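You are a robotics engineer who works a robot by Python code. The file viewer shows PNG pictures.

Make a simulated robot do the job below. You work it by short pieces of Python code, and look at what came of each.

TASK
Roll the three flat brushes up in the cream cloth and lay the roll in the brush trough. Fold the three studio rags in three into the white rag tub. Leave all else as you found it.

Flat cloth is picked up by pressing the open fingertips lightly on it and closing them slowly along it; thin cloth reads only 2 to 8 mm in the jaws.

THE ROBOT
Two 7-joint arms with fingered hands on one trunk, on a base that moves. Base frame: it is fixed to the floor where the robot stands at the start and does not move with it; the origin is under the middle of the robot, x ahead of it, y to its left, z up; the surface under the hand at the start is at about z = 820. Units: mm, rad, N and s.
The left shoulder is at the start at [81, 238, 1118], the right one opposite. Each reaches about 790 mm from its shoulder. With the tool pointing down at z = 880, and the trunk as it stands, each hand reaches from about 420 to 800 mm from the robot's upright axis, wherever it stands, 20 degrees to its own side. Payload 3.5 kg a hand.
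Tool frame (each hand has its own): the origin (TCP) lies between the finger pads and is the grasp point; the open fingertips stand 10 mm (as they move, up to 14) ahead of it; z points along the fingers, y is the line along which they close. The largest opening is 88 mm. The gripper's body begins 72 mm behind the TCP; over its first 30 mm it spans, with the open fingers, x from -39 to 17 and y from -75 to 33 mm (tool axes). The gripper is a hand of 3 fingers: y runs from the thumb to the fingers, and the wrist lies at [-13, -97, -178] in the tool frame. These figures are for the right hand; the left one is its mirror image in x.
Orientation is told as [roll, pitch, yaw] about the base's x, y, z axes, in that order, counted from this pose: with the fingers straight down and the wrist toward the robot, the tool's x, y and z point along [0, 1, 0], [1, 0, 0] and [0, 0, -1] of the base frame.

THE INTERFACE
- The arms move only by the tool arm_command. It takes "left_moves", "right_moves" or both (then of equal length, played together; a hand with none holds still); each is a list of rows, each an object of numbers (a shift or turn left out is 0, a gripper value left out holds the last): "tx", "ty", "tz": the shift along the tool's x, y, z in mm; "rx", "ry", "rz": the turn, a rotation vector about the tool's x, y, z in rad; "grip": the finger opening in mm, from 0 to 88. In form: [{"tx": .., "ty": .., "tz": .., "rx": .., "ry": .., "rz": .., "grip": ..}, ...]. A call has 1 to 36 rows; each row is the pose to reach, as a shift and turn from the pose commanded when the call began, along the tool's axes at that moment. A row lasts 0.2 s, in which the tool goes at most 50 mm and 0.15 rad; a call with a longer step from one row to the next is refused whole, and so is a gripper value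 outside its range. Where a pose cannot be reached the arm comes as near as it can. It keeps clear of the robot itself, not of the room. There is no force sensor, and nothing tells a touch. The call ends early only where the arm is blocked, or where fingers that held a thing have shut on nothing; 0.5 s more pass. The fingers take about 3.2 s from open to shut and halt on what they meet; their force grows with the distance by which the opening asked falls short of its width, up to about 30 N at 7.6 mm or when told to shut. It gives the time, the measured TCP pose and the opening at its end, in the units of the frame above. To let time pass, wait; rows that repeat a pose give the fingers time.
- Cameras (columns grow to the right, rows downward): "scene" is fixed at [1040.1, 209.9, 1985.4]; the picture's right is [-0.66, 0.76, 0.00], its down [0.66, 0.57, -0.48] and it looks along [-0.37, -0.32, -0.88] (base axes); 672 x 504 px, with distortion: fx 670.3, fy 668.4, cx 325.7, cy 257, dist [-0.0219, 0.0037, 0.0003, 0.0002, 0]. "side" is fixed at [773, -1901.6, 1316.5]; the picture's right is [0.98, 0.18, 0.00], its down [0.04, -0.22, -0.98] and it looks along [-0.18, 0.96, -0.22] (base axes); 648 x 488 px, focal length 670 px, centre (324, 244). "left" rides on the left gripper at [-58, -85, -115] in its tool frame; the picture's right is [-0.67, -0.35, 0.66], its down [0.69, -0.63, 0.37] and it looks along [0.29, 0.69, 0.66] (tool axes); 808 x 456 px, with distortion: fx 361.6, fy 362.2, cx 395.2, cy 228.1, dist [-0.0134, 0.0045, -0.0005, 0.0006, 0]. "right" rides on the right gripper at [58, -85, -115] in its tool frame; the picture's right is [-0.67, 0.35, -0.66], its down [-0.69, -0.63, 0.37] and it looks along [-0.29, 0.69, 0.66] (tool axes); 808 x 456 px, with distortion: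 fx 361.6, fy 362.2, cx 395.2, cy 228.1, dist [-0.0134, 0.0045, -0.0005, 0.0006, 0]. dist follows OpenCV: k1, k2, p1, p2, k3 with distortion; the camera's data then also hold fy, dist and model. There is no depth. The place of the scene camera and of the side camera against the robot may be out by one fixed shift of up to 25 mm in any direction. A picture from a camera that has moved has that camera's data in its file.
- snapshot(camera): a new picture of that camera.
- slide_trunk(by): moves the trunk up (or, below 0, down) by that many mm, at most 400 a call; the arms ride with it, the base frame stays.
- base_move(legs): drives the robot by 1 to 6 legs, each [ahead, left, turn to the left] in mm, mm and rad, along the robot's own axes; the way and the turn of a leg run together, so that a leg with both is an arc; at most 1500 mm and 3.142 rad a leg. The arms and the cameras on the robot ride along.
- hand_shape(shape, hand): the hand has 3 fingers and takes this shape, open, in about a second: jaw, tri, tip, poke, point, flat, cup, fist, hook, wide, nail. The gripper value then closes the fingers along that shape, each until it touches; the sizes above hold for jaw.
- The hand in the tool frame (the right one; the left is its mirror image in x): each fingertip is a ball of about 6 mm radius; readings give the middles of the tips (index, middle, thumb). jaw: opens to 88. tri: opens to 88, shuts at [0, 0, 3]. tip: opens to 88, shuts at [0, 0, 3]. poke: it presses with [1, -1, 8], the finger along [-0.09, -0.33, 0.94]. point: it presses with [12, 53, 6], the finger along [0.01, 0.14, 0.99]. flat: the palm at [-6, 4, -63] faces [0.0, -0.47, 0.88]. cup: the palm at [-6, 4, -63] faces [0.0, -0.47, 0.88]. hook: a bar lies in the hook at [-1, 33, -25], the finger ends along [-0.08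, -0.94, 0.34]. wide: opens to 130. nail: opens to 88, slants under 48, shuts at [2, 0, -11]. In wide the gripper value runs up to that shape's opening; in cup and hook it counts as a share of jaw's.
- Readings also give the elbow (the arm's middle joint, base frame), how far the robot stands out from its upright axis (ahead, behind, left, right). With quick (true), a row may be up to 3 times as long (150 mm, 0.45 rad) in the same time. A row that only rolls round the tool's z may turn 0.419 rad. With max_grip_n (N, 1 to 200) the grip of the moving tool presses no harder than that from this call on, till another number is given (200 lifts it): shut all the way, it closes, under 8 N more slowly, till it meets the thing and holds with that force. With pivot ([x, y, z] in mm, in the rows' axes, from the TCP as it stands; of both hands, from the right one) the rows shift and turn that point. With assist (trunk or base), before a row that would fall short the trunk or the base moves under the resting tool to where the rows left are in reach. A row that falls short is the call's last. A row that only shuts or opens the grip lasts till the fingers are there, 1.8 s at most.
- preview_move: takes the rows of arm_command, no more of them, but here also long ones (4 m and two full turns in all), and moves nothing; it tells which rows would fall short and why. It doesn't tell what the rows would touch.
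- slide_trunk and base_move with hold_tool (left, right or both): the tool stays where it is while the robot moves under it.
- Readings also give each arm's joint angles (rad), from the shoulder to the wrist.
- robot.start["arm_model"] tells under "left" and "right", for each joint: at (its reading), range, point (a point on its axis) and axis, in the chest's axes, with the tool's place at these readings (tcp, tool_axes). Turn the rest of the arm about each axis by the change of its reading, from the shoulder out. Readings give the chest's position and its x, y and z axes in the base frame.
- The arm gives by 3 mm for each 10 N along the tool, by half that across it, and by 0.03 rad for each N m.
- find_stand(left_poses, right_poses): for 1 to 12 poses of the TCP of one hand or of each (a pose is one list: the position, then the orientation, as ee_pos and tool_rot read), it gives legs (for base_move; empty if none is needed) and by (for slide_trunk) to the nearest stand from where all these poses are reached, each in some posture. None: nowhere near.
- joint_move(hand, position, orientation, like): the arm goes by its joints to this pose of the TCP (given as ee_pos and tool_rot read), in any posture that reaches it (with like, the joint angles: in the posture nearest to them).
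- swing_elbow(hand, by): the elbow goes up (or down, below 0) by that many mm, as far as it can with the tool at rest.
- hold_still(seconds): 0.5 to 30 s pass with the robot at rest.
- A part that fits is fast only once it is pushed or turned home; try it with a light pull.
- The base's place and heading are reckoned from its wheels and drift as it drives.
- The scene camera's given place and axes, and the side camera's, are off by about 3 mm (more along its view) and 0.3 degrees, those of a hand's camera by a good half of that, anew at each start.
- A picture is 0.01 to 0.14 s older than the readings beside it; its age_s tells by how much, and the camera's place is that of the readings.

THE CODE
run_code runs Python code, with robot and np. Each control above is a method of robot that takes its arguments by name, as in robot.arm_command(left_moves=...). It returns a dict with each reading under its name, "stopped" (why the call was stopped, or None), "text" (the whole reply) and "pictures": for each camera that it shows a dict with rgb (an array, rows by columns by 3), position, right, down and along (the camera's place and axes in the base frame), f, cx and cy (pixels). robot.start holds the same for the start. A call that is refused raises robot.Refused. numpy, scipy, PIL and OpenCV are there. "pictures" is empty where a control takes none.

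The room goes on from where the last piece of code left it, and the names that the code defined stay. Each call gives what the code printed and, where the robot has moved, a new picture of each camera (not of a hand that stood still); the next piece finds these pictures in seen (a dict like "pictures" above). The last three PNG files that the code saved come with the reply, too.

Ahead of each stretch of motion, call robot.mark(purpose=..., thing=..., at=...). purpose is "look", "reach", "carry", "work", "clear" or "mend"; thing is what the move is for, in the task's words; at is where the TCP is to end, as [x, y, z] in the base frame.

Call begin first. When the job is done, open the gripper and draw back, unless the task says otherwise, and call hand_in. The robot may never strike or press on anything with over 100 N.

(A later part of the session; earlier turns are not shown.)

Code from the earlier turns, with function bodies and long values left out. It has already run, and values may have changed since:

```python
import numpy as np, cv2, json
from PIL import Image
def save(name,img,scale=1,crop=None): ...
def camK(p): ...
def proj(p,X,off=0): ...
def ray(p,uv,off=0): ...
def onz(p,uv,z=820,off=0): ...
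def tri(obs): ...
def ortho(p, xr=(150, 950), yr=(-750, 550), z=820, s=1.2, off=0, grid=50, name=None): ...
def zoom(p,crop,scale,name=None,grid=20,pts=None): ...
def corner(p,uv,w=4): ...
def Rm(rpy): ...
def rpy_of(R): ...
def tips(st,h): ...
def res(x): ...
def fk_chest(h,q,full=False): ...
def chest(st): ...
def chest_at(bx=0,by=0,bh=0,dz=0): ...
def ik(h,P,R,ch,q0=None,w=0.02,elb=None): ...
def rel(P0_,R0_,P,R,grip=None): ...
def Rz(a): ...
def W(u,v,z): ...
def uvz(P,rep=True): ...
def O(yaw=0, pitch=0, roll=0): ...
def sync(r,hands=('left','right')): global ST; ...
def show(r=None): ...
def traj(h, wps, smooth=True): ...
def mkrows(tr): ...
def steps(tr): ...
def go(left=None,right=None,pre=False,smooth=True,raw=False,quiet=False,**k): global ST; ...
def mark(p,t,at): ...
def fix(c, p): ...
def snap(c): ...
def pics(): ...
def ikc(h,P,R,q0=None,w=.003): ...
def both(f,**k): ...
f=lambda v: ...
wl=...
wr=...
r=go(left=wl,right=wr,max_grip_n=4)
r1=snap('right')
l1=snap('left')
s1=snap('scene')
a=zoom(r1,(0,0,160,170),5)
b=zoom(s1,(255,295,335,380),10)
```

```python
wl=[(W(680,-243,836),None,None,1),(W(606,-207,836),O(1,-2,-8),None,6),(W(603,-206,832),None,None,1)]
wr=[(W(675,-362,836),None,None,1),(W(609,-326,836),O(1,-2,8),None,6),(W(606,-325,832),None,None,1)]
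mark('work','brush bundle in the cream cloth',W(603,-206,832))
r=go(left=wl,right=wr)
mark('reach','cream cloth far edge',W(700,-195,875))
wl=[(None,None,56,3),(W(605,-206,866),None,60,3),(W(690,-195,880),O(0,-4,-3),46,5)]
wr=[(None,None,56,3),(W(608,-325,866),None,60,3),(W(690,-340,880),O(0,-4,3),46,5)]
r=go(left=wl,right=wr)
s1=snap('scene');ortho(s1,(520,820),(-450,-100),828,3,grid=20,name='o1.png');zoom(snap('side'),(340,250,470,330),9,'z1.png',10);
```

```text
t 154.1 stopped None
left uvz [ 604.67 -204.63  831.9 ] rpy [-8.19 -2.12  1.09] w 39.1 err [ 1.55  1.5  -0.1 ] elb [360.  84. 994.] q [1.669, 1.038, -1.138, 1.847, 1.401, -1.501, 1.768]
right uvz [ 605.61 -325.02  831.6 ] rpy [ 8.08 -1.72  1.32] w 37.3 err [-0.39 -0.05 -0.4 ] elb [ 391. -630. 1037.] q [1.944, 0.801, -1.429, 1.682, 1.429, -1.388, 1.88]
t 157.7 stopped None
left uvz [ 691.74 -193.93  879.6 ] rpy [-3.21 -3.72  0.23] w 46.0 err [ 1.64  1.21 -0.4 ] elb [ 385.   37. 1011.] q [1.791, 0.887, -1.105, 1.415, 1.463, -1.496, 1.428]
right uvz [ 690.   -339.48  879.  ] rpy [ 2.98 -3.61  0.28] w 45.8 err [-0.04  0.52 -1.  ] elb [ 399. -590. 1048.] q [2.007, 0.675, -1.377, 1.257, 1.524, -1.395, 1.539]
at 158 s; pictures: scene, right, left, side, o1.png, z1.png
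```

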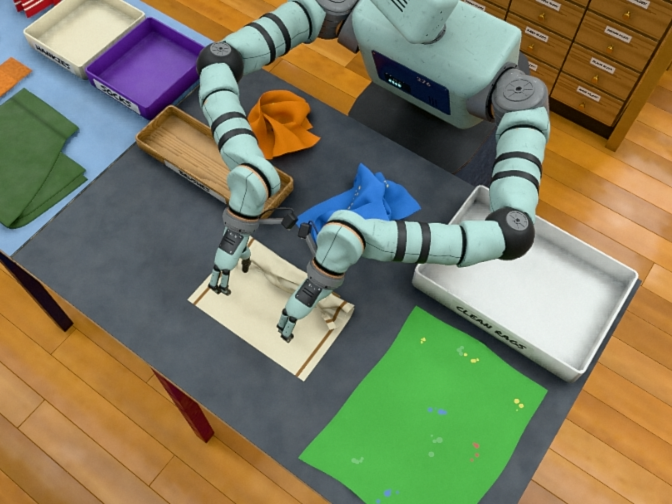

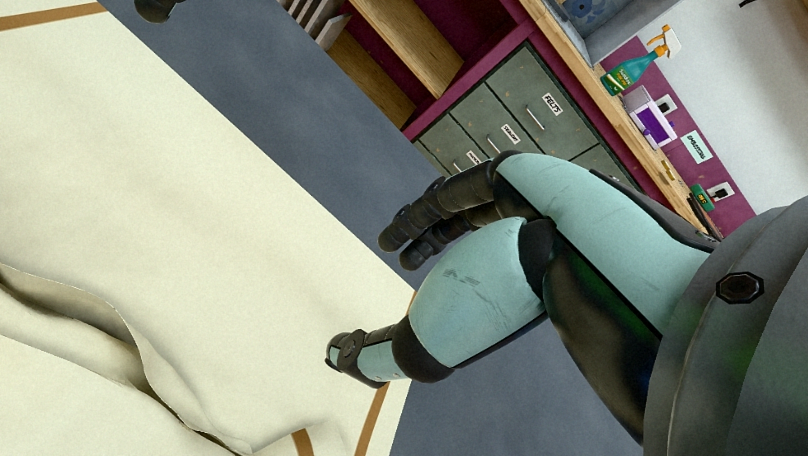

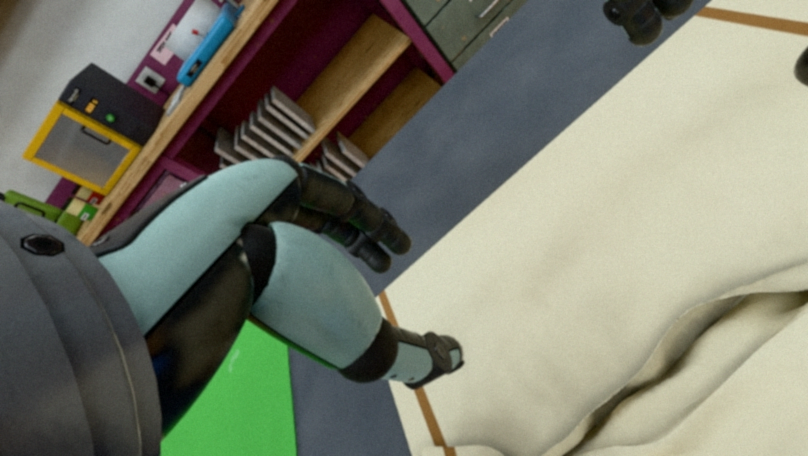

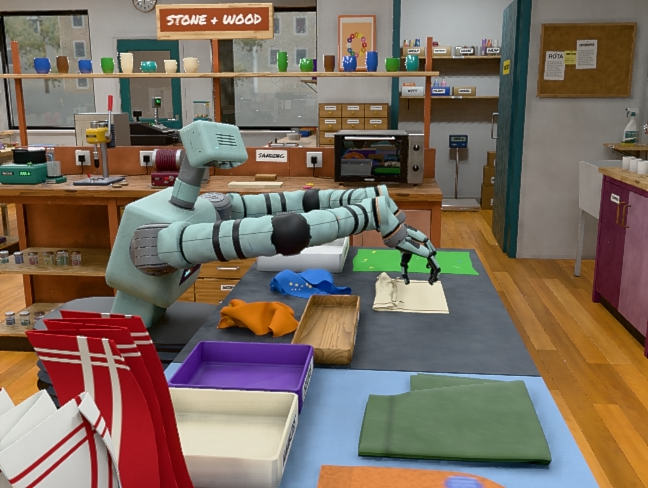

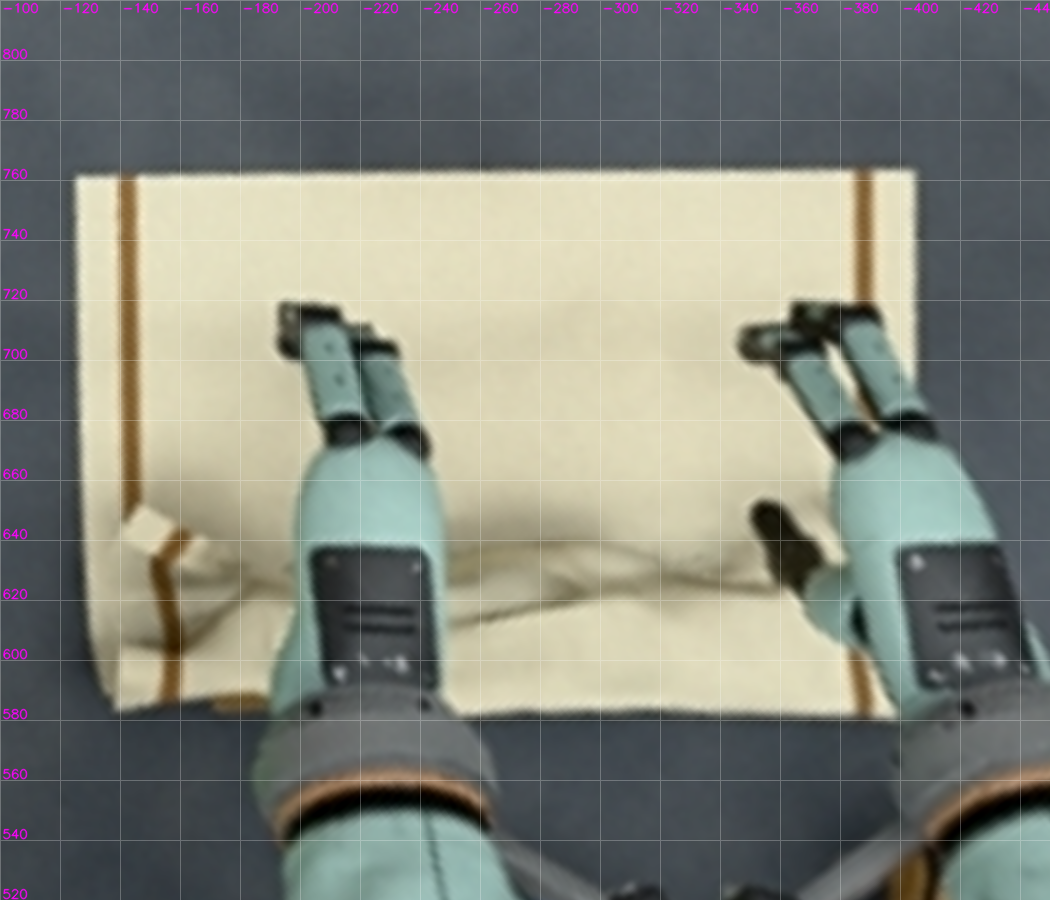

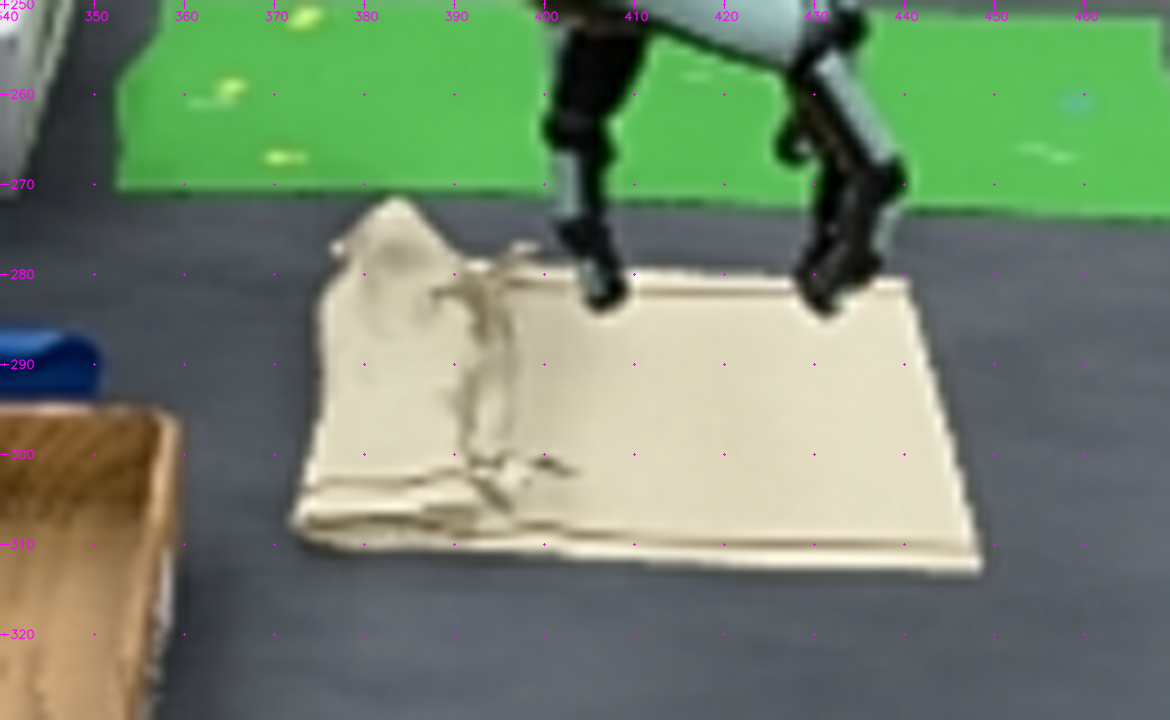

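```python
OL,OR=O(-45,-2,0),O(45,-2,0)
wl=[(W(738,-148,858),O(-42,-2,0),32,6),(W(741,-145,840),OL,32,2),(W(741,-145,829.5),None,32,2)]
wr=[(W(740,-382,858),O(42,-2,0),32,6),(W(743,-385,840),OR,32,2),(W(743,-385,829.5),None,32,2)]
if 'every row' in go(left=wl,right=wr,pre=True):
    mark('reach','cream cloth far corners',W(741,-145,829.5))
    r=go(left=wl,right=wr)
    l1=snap('left');r1=snap('right')
    Image.fromarray(np.hstack([zoom(l1,(250,180,550,440),2.5),zoom(r1,(250,180,550,440),2.5)])).save('z1.png')
```

```text
{'left': (10, 17.1, 0.122), 'right': (10, 16.5, 0.122)}
every row is in reach
t 160.8 stopped None
left uvz [ 742.27 -144.31  829.5 ] rpy [  0.    -1.89 -44.92] w 32.0 err [1.21 0.8  0.  ] elb [396.   2. 970.] q [1.679, 0.716, -0.819, 0.742, 1.888, -1.333, -0.129]
right uvz [ 744.66 -383.81  830.8 ] rpy [ 0.11 -1.83 45.2 ] w 32.2 err [1.55 1.33 1.3 ] elb [ 406. -560.  988.] q [1.82, 0.515, -1.005, 0.59, 1.913, -1.22, -0.08]
at 161 s; pictures: scene, right, left, side, z1.png
```

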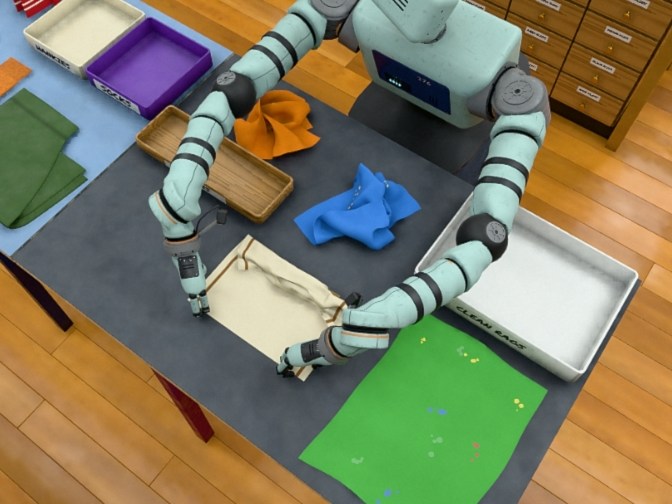

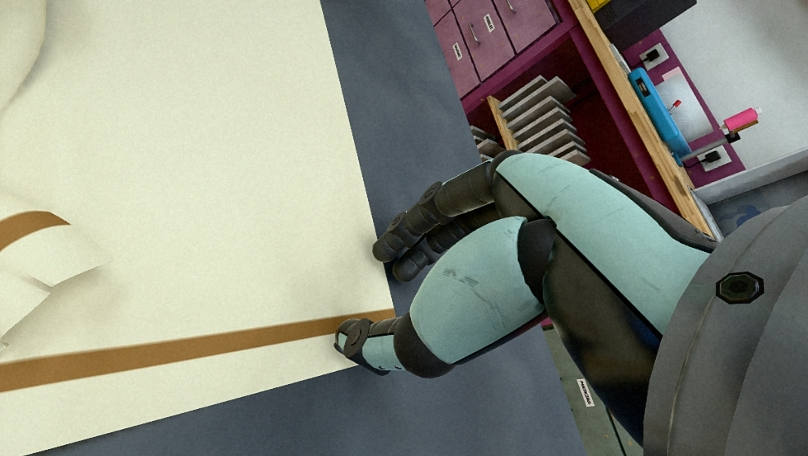

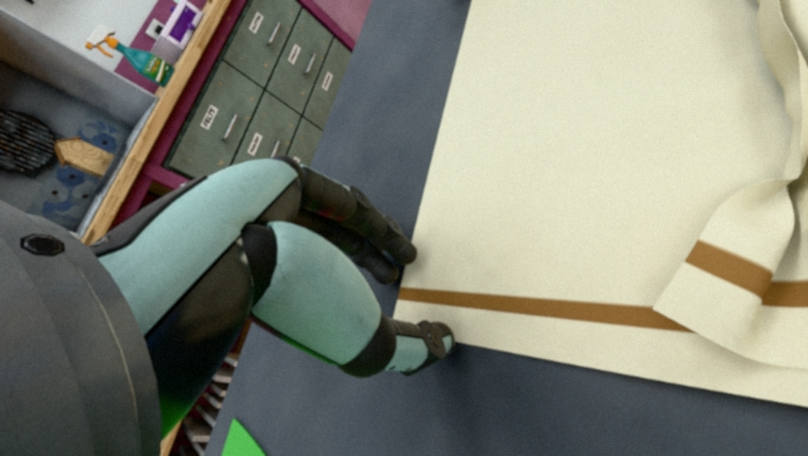

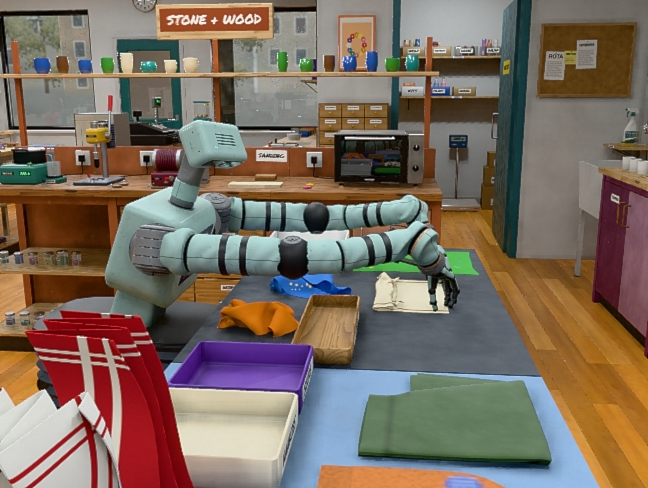

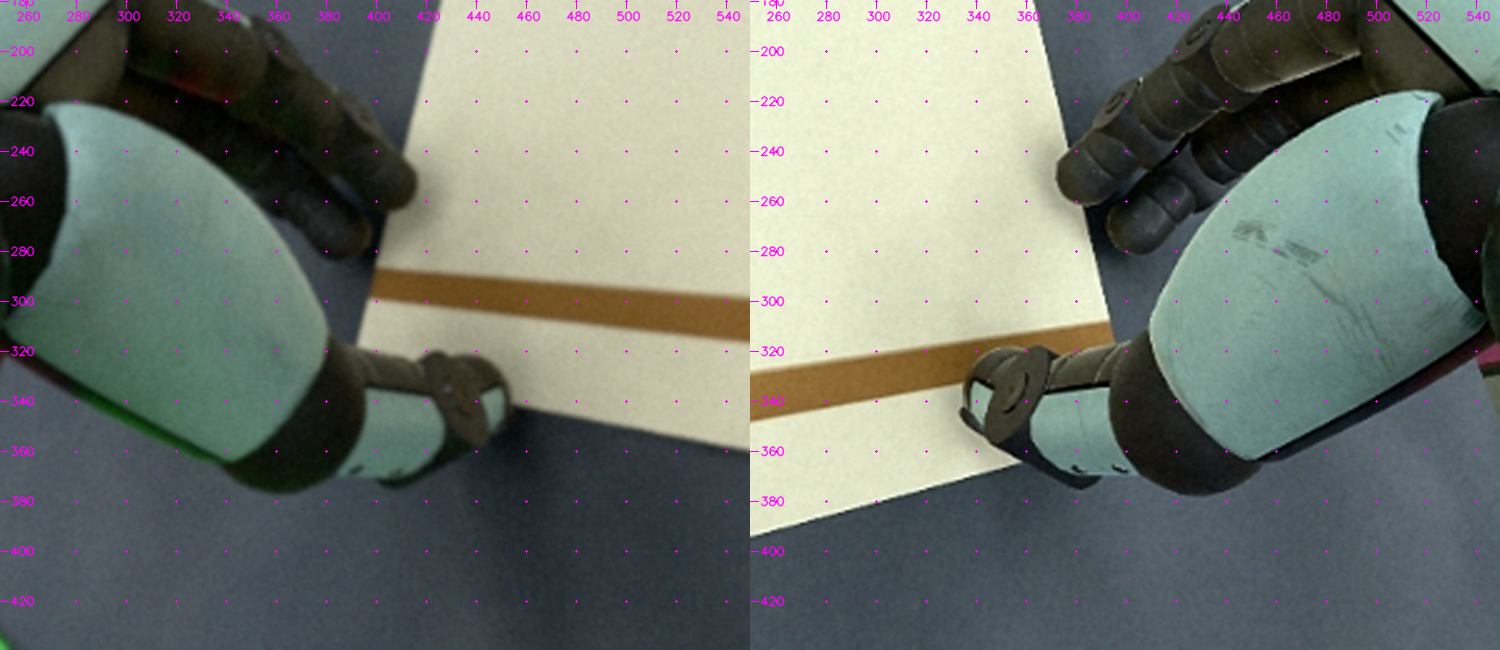

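```python
wl=[(W(734,-152,829.5),None,0,9),(None,None,0,2)]
wr=[(W(736,-378,829.5),None,0,9),(None,None,0,2)]
r=go(left=wl,right=wr,max_grip_n=7);print(r['left_fingertips'],r['right_fingertips'])
```

```text
t 165.8 stopped None
left uvz [ 735.4  -150.97  829.2 ] rpy [  0.    -1.89 -44.92] w 0.0 err [ 1.31  1.15 -0.3 ] elb [393.  11. 967.] q [1.658, 0.742, -0.827, 0.833, 1.873, -1.325, -0.066]
right uvz [ 736.1  -377.99  829.  ] rpy [ 0.11 -1.89 45.09] w 6.4 err [ 0.1   0.02 -0.5 ] elb [ 405. -575.  984.] q [1.796, 0.56, -1.025, 0.721, 1.881, -1.201, 0.007]
[[-6.1, 1.1, 2.4], [8.8, 2.3, 2.4], [0.8, -4.6, 1.8]] [[4.1, 5.9, 2.4], [-8.3, 6.6, 2.1], [0.0, -2.8, -0.4]]
at 166 s; pictures: scene, right, left, side
```

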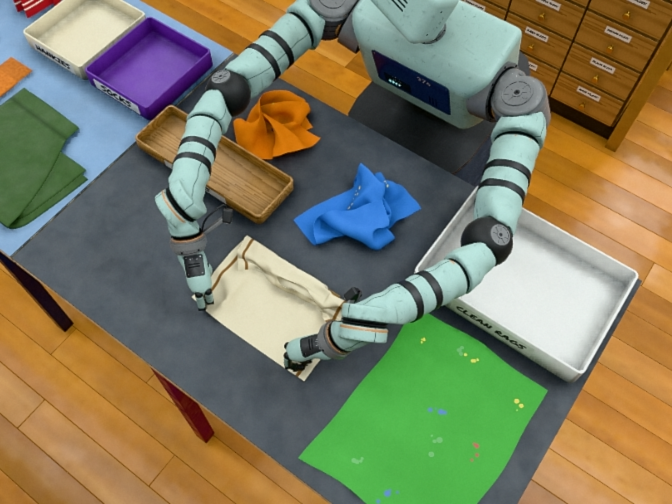

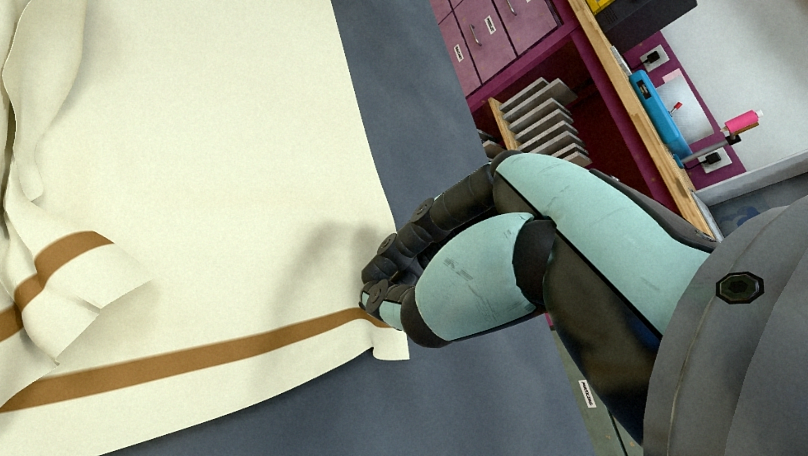

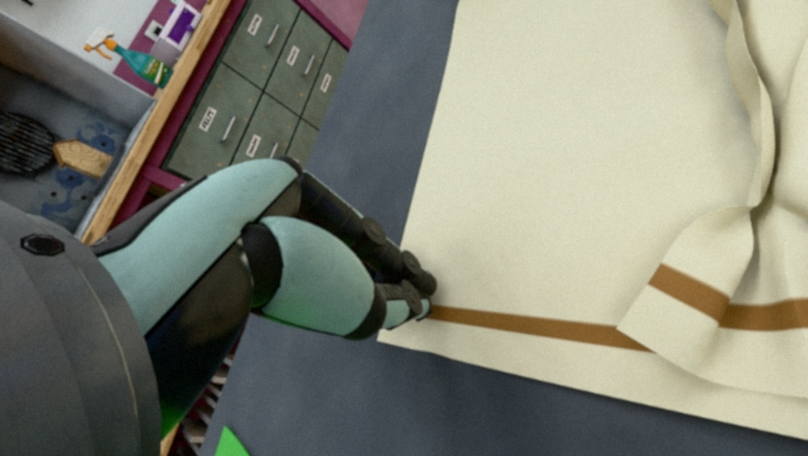

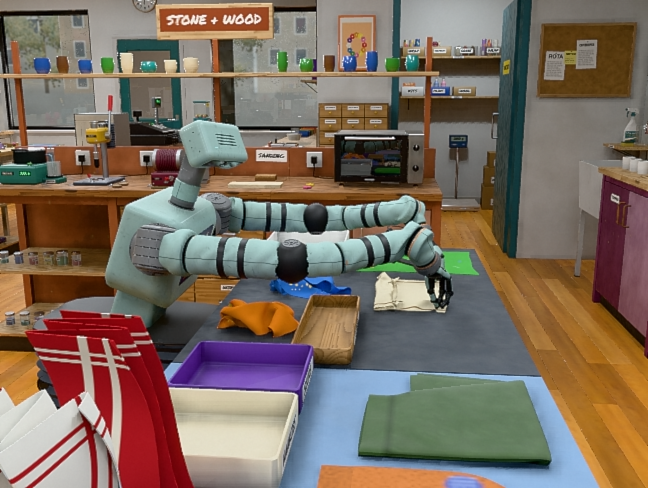

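```python
mark('mend','cream cloth far corner',W(734,-149,827.5))
r=go(left=[(W(734,-151,838),None,12,2),(W(734,-149,838),None,34,4),(W(734,-149,827.3),None,34,2),(None,None,34,1)],quiet=True);print(r['left_fingertips'],uvz(r['left_ee_pos']))
r=go(left=[(W(731,-152,827.3),None,0,10),(None,None,0,2)],max_grip_n=7);print(r['left_fingertips'])
```

```text
[[-5.2, 23.4, 3.0], [8.7, 22.7, 2.7], [0.0, -23.0, 3.0]] [ 735.33 -148.25  829.3 ]
t 175.2 stopped None
left uvz [ 731.98 -151.09  828.9 ] rpy [  0.    -2.01 -44.92] w 0.0 err [0.9  0.99 1.6 ] elb [391.  16. 969.] q [1.662, 0.763, -0.871, 0.859, 1.899, -1.3, -0.061]
right uvz [ 735.21 -377.81  830.6 ] rpy [ 0.11 -2.01 45.2 ] w 0.0 err [-0.8   0.12  1.1 ] elb [ 405. -575.  985.] q [1.798, 0.559, -1.025, 0.717, 1.883, -1.204, 0.007]
[[-4.3, 2.7, 2.3], [8.7, 0.9, 2.7], [1.6, -3.9, 2.9]]
at 175 s; pictures: scene, right, left, side
```

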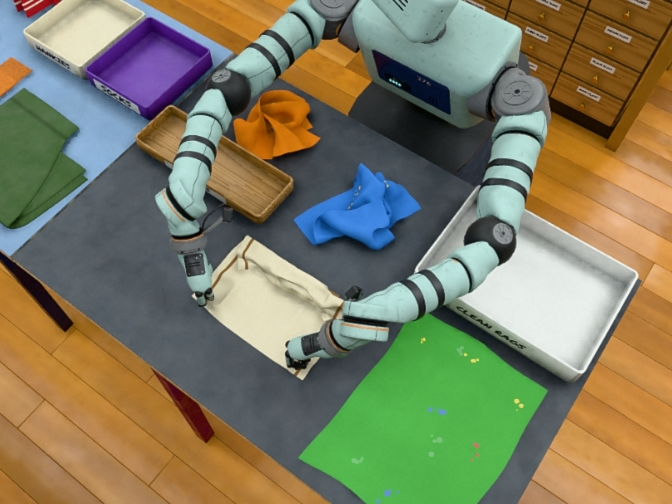

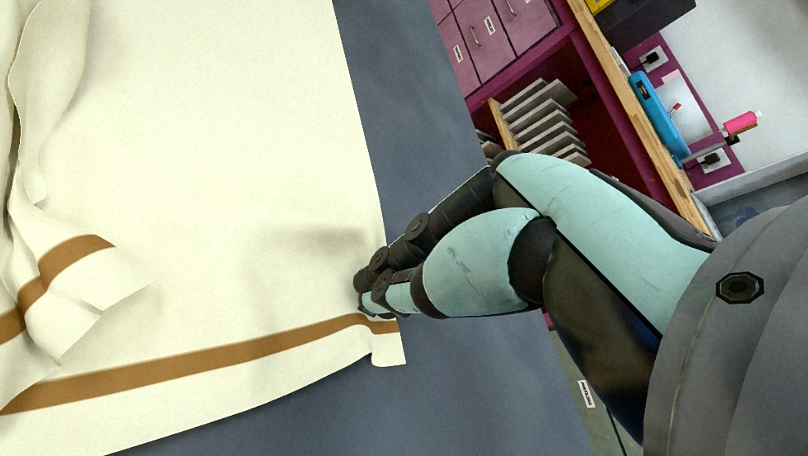

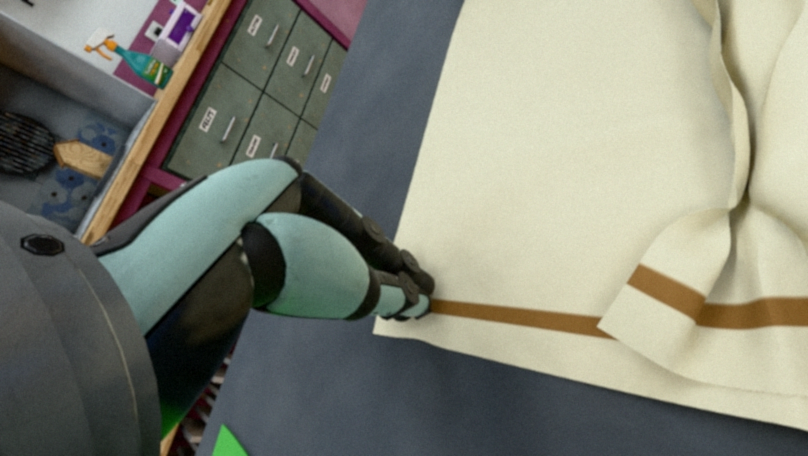

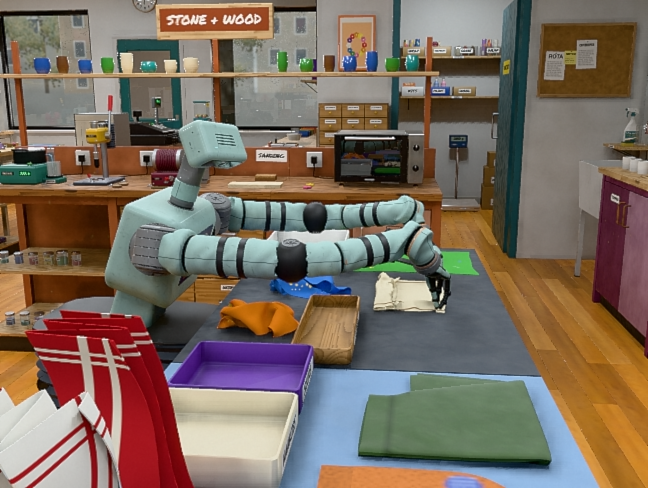

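```python
print(onz(snap('scene'),[(303,381),(188,300)],822.5))
wl=[(W(732,-151,840),O(-40,-2,0),10,2),(W(736,-147,842),O(-3,-2,0),34,5),(W(736,-147,829.5),O(0,-2,0),34,3),(None,None,34,1)]
wr=[(W(736,-378,840),O(40,-2,0),10,2),(W(738,-384,842),O(3,-2,0),34,5),(W(738,-384,829.8),O(0,-2,0),34,3),(None,None,34,1)]
if 'every row' in go(left=wl,right=wr,pre=True):
    mark('mend','cream cloth far edge',W(736,-147,829.5))
    r=go(left=wl,right=wr);l1=snap('left');r1=snap('right')
    r=go(left=[(W(727,-150,829.5),None,0,9),(None,None,0,2)],right=[(W(729,-381,829.8),None,0,9),(None,None,0,2)],max_grip_n=10);print(r['left_fingertips'],r['right_fingertips'])
    Image.fromarray(np.hstack([zoom(l1,(250,180,550,440),2.5),zoom(r1,(250,180,550,440),2.5)])).save('z1.png')
```

```text
[[ 760.27 -127.05  822.5 ]
 [ 761.77 -404.65  822.5 ]]
{'left': (11, 8.2, 0.129), 'right': (11, 6.7, 0.129)}
every row is in reach
t 178.3 stopped None
left uvz [ 736.64 -145.65  829.6 ] rpy [-0.11 -2.12 -0.  ] w 32.9 err [0.53 1.4  0.1 ] elb [389.  25. 988.] q [1.728, 0.826, -1.117, 1.141, 1.408, -1.332, 1.148]
right uvz [ 736.33 -383.82  830.8 ] rpy [ 0.11 -1.89  0.28] w 33.1 err [-1.68  0.04  1.  ] elb [ 404. -577. 1016.] q [1.918, 0.607, -1.375, 0.979, 1.496, -1.264, 1.265]
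t 182.8 stopped None
left uvz [ 727.67 -148.62  828.8 ] rpy [-0.11 -2.12 -0.12] w 0.0 err [ 0.55  1.43 -0.7 ] elb [387.  32. 991.] q [1.733, 0.853, -1.15, 1.204, 1.415, -1.335, 1.199]
right uvz [ 727.48 -380.39  829.7 ] rpy [ 0.11 -2.01  0.4 ] w 4.8 err [-1.57  0.49 -0.1 ] elb [ 403. -584. 1017.] q [1.915, 0.63, -1.382, 1.049, 1.482, -1.279, 1.319]
[[-7.9, -1.8, 2.2], [8.1, 0.7, 3.6], [-0.9, 0.8, 2.2]] [[5.2, 8.0, 3.3], [-8.9, 4.7, 2.2], [0.9, -4.8, 0.3]]
at 183 s; pictures: scene, right, left, side, z1.png
```

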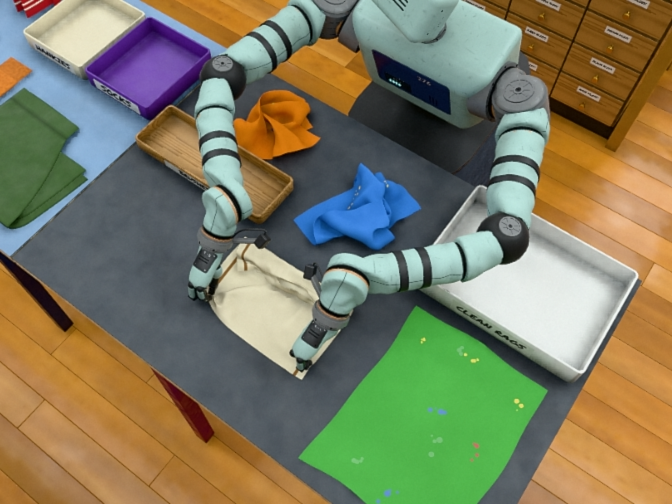

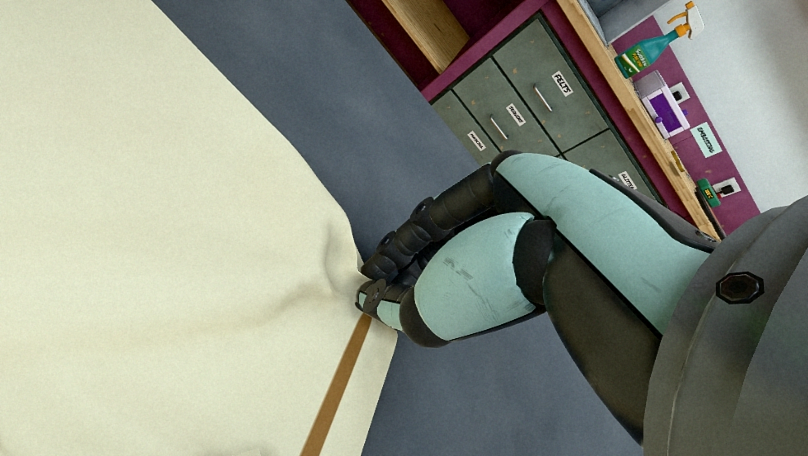

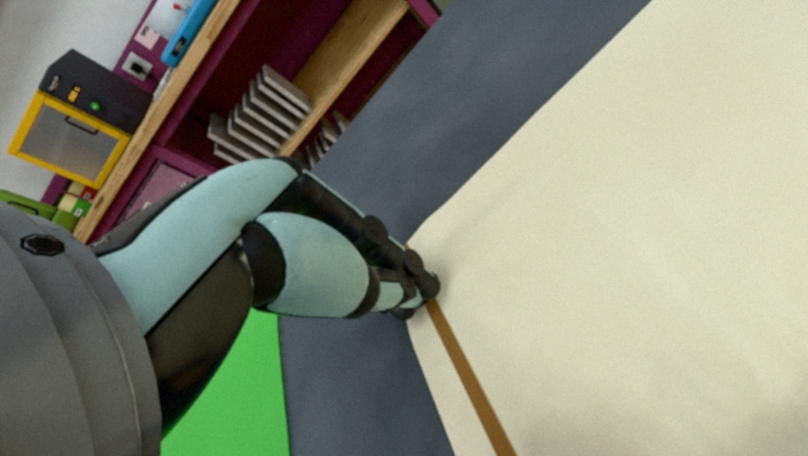

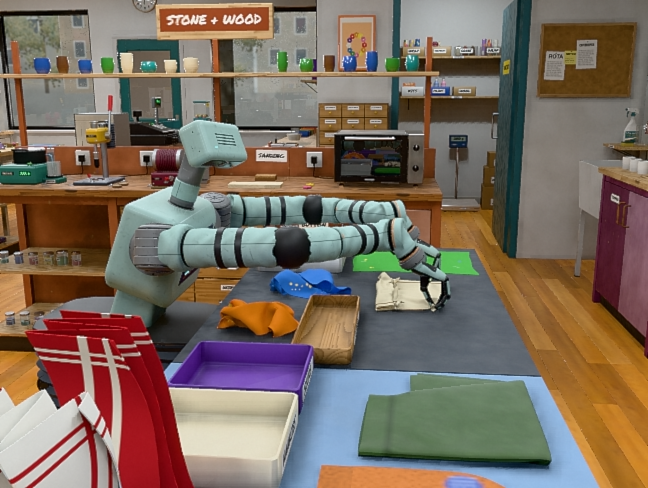

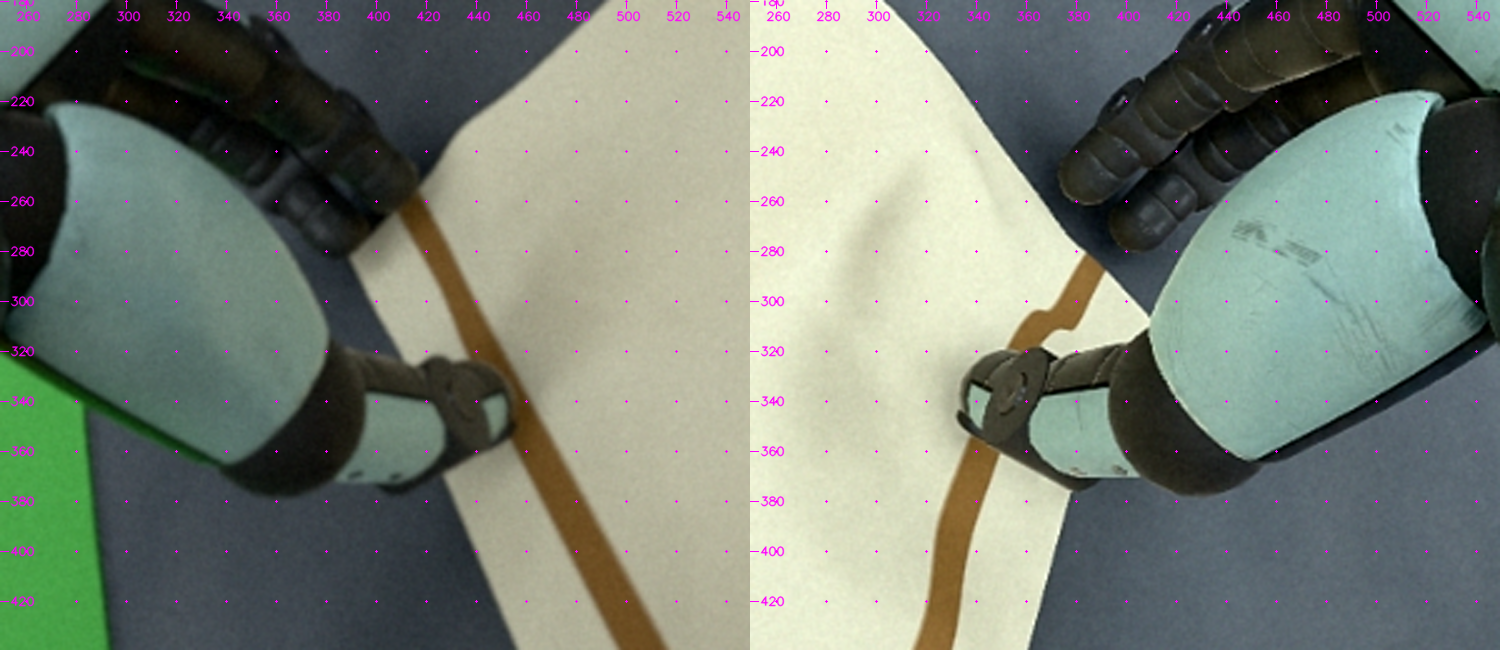

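```python
wr=[(W(724,-379,848),O(0,-3,0),None,3),(W(700,-372,892),O(0,-8,0),None,6)]
wl=[(W(728,-152,845),None,15,3),(W(728,-190,872),O(0,0,0),44,6)]
mark('mend','cream cloth far edge',W(700,-372,892))
r=go(left=wl,right=wr)
B={c:snap(c) for c in('left','right','scene','side')}
ortho(B['scene'],(560,820),(-450,-100),835,3,grid=20,name='o1.png');zoom(B['side'],(350,250,480,330),9,'z1.png',10);
```

```text
t 185.7 stopped None
left uvz [ 728.83 -189.46  871.5 ] rpy [-0.17  0.   -0.12] w 42.1 err [ 0.78  0.61 -0.5 ] elb [ 398.   -6. 1014.] q [1.843, 0.749, -1.134, 1.091, 1.513, -1.466, 1.213]
right uvz [ 698.41 -372.68  891.  ] rpy [ 0.11 -8.08  0.28] w 4.6 err [-1.53 -0.81 -1.  ] elb [ 393. -612. 1056.] q [2.011, 0.756, -1.405, 1.332, 1.447, -1.375, 1.543]
at 187 s; pictures: scene, right, left, side, o1.png, z1.png
```

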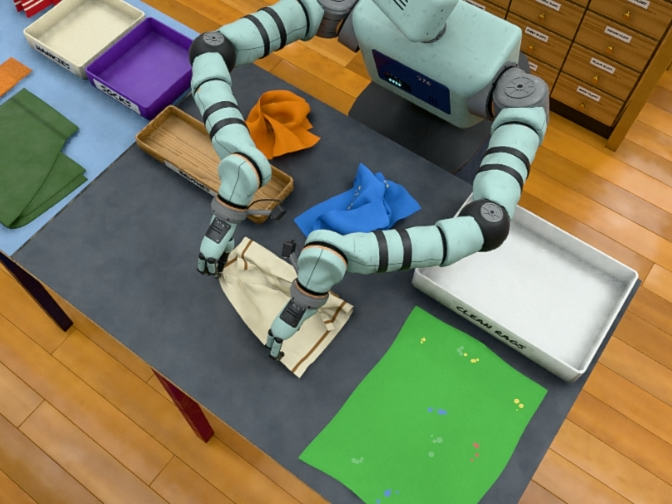

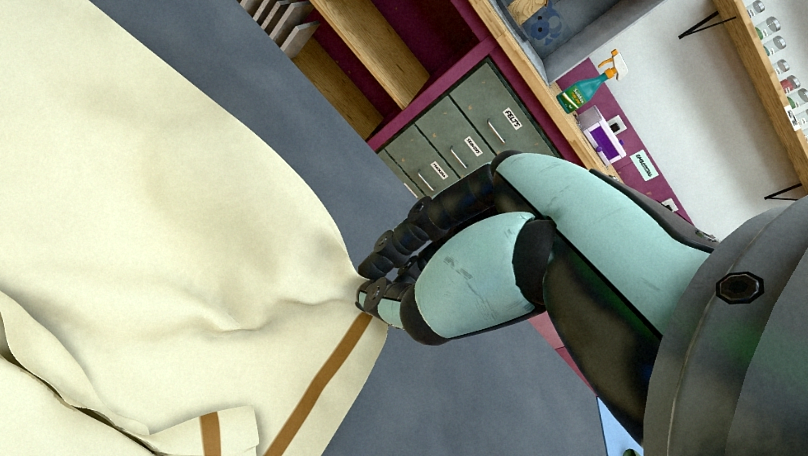

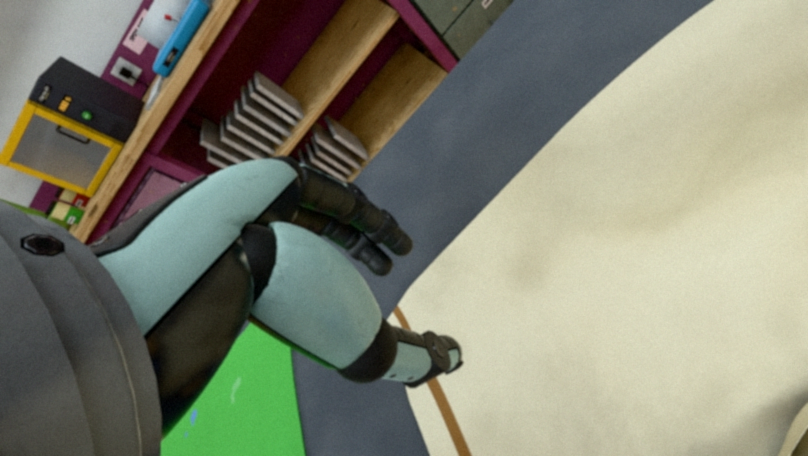

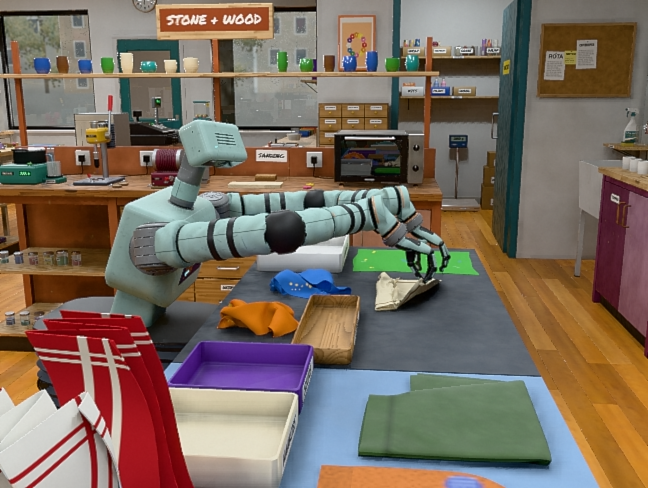

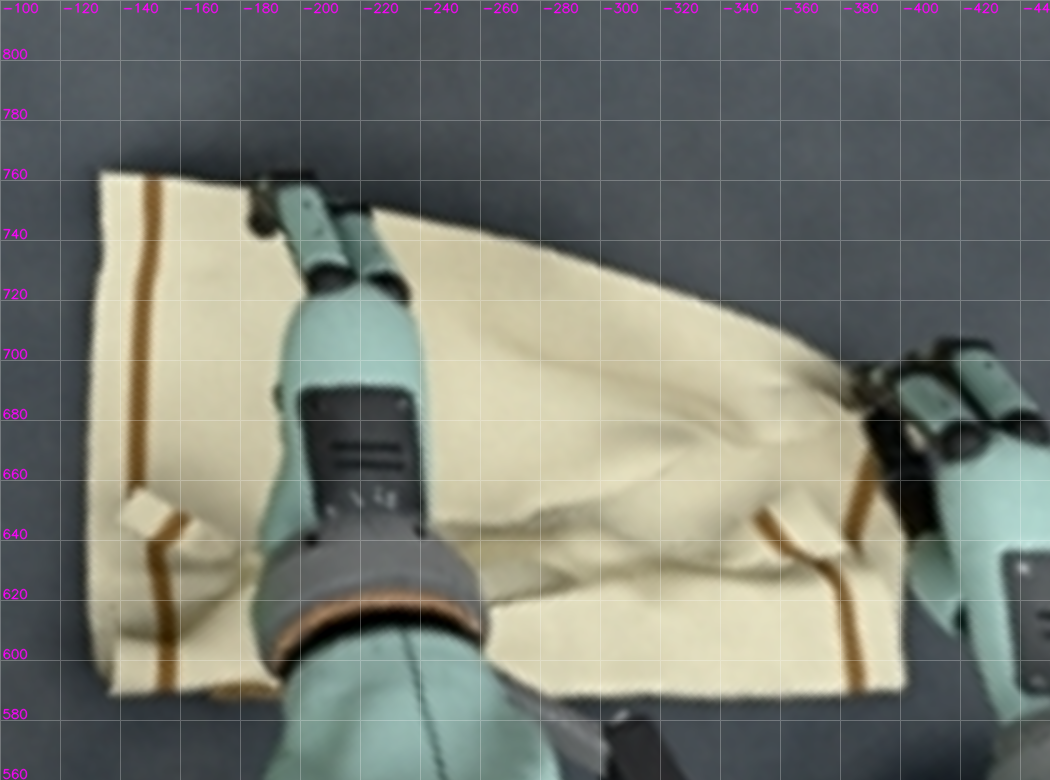

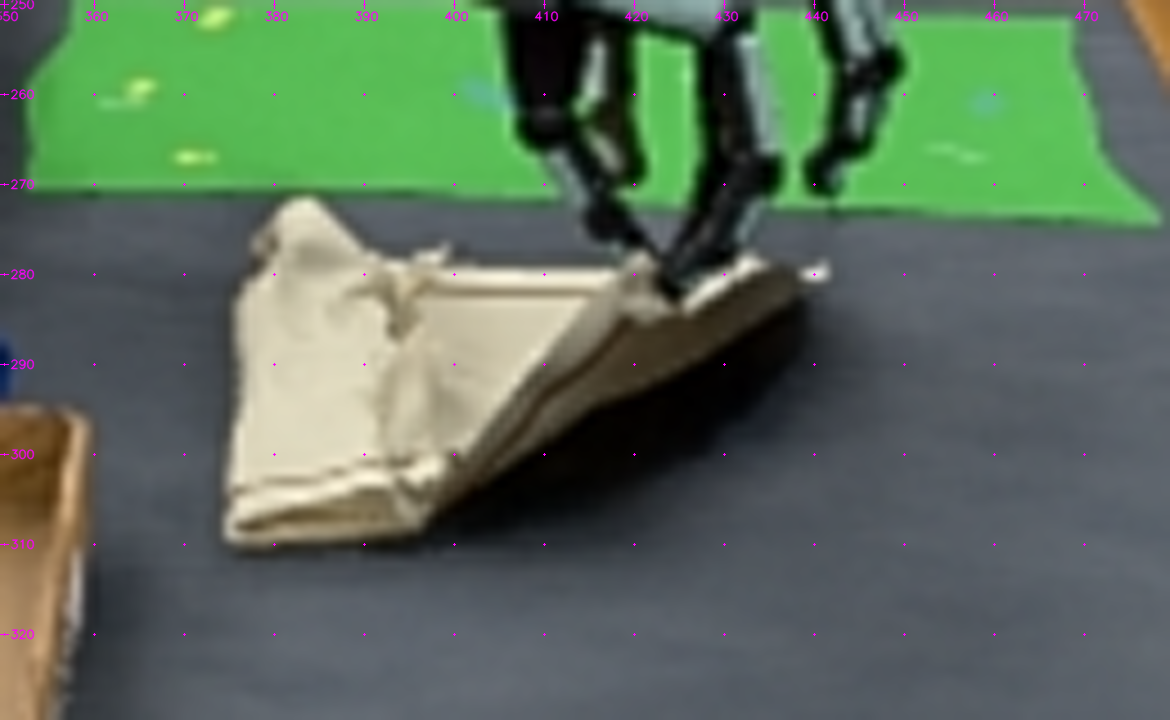

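```python
def curve3d(pa,ptsa,pb,ptsb,zr=(818,960)):
    # for each pixel of a, the depth at which it falls on polyline b
    ptsb=np.array(ptsb,float);d=np.r_[0,np.cumsum(np.linalg.norm(np.diff(ptsb,axis=0),axis=1))];t=np.linspace(0,d[-1],600)
    pb_=np.c_[np.interp(t,d,ptsb[:,0]),np.interp(t,d,ptsb[:,1])];out=[]
    for a in ptsa:
        zs=np.arange(zr[0],zr[1],.5);X=np.array([onz(pa,[a],z)[0] for z in zs]);uv=proj(pb,X)
        D=np.linalg.norm(uv[:,None]-pb_[None],axis=2).min(1);i=D.argmin();out.append(np.r_[X[i],D[i]])
    return np.array(out)
def edge_cols(p,cols,r0,r1):
    g=p['rgb'].astype(float).mean(2);o=[]
    for c in cols:
        s=g[r0:r1,c];i=np.argmax(s>150);o.append((c,r0+i-.5))
    return o
le=edge_cols(B['left'],range(420,700,30),0,330);print(le)
se=proj(B['scene'],[[763,-133,835],[758,-180,835],[750,-225,835],[742,-265,835],[730,-302,835],[720,-330,835],[709,-360,835],[697,-385,835]])
print(curve3d(B['left'],le,B['scene'],se,(815,900)))
```

```text
[(420, np.float64(273.5)), (450, np.float64(241.5)), (480, np.float64(210.5)), (510, np.float64(179.5)), (540, np.float64(148.5)), (570, np.float64(117.5)), (600, np.float64(88.5)), (630, np.float64(61.5)), (660, np.float64(36.5)), (690, np.float64(12.5))]
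[[ 758.56 -185.13  841.5     0.1 ]
 [ 755.16 -210.39  848.      0.03]
 [ 752.28 -231.93  853.      0.09]
 [ 749.25 -250.91  858.      0.09]
 [ 745.68 -267.47  863.5     0.09]
 [ 741.97 -281.73  869.      0.15]
 [ 738.32 -293.7   873.5     0.04]
 [ 735.28 -304.15  876.5     0.15]
 [ 732.12 -313.06  879.      0.07]
 [ 729.61 -321.31  880.5     0.13]]
at 187 s; pictures: none, as the robot has not moved
```

```python
wl=[(W(745,-183,856),O(0,2,0),36,2),(W(745,-183,833),O(0,3,0),36,4),(W(738,-185,833),None,0,8),(None,None,0,2)]
if 'every row' in go(left=wl,pre=True):
    mark('mend','cream cloth far edge',W(738,-185,833))
    r=go(left=wl,max_grip_n=8);print(r['left_fingertips'],r['right_fingertips'])
```

```text
{'left': (16, 14.9, 0.017)}
every row is in reach
t 195.0 stopped None
left uvz [ 739.76 -184.64  832.5 ] rpy [ 0.11  2.98 -0.17] w 10.1 err [ 1.72  0.51 -0.5 ] elb [402. -22. 996.] q [1.803, 0.675, -1.127, 0.942, 1.506, -1.414, 1.107]
right uvz [ 698.54 -372.29  891.3 ] rpy [ 0.11 -8.02  0.28] w 2.5 err [-1.43 -0.41 -0.7 ] elb [ 393. -611. 1056.] q [2.012, 0.754, -1.403, 1.328, 1.449, -1.377, 1.541]
[[-4.8, 6.0, 1.8], [8.8, 8.1, 1.5], [0.3, -4.5, 0.4]] [[5.8, 6.9, 2.8], [-9.6, 3.0, 2.1], [0.0, -4.0, 1.4]]
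at 195 s; pictures: scene, left, side
```

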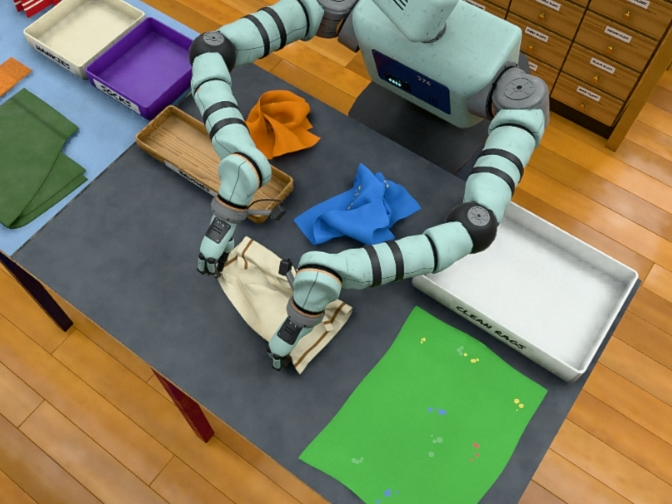

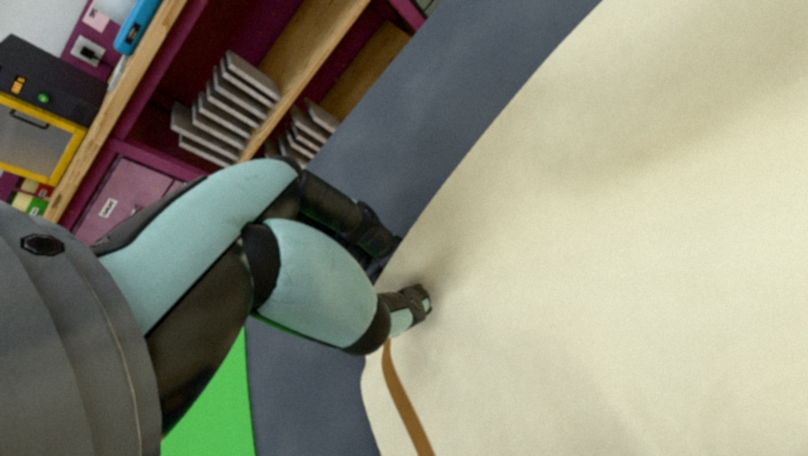

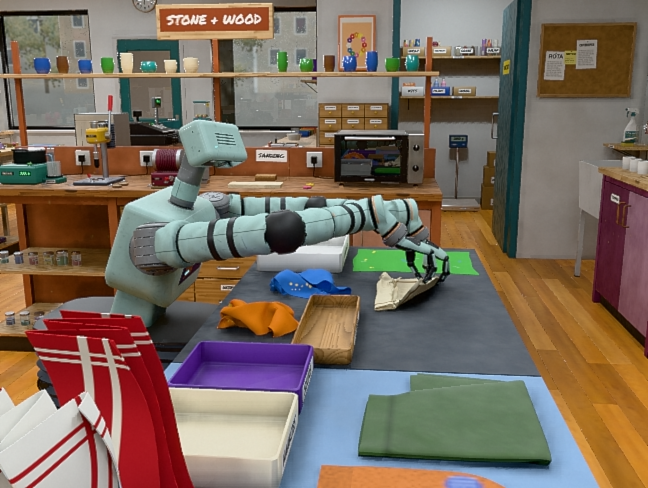

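```python
wl=[(W(728,-186,862),O(0,0,0),None,2),(W(700,-187,893),O(0,-6,0),None,3),(W(660,-187,918),O(0,-12,0),None,3),(W(618,-187,924),O(0,-16,0),None,3),(W(580,-187,910),O(0,-20,0),None,3),(W(556,-187,880),O(0,-20,0),None,3),(W(550,-187,845),O(0,-18,0),None,3)]
wr=[(W(698,-371,892),None,None,2),(W(692,-370,898),O(0,-8,0),None,3),(W(658,-370,917),O(0,-12,0),None,3),(W(618,-370,922),O(0,-16,0),None,3),(W(581,-370,908),O(0,-20,0),None,3),(W(558,-370,880),O(0,-20,0),None,3),(W(552,-370,845),O(0,-18,0),None,3)]
if 'every row' in go(left=wl,right=wr,pre=True):
    mark('work','cream cloth',W(550,-187,845))
    r=go(left=wl,right=wr)
    B={c:snap(c) for c in('left','right','scene','side')}
    ortho(B['scene'],(480,720),(-450,-100),838,3,grid=20,name='o1.png');zoom(B['side'],(320,250,450,330),9,'z1.png',10);
```

```text
{'left': (20, 16.6, 0.035), 'right': (20, 15.1, 0.023)}
every row is in reach
t 204.4 stopped None
left uvz [ 550.22 -185.91  844.2 ] rpy [ -0.11 -17.99  -0.12] w 6.0 err [ 0.13  1.11 -0.8 ] elb [ 342.  108. 1004.] q [1.665, 1.145, -1.232, 2.241, 1.141, -1.751, 2.107]
right uvz [ 552.44 -370.01  844.7 ] rpy [ -0.11 -17.7    0.4 ] w 2.5 err [ 0.44  0.03 -0.3 ] elb [ 377. -661. 1059.] q [1.998, 0.927, -1.553, 2.114, 1.215, -1.717, 2.314]
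at 205 s; pictures: scene, right, left, side, o1.png, z1.png
```

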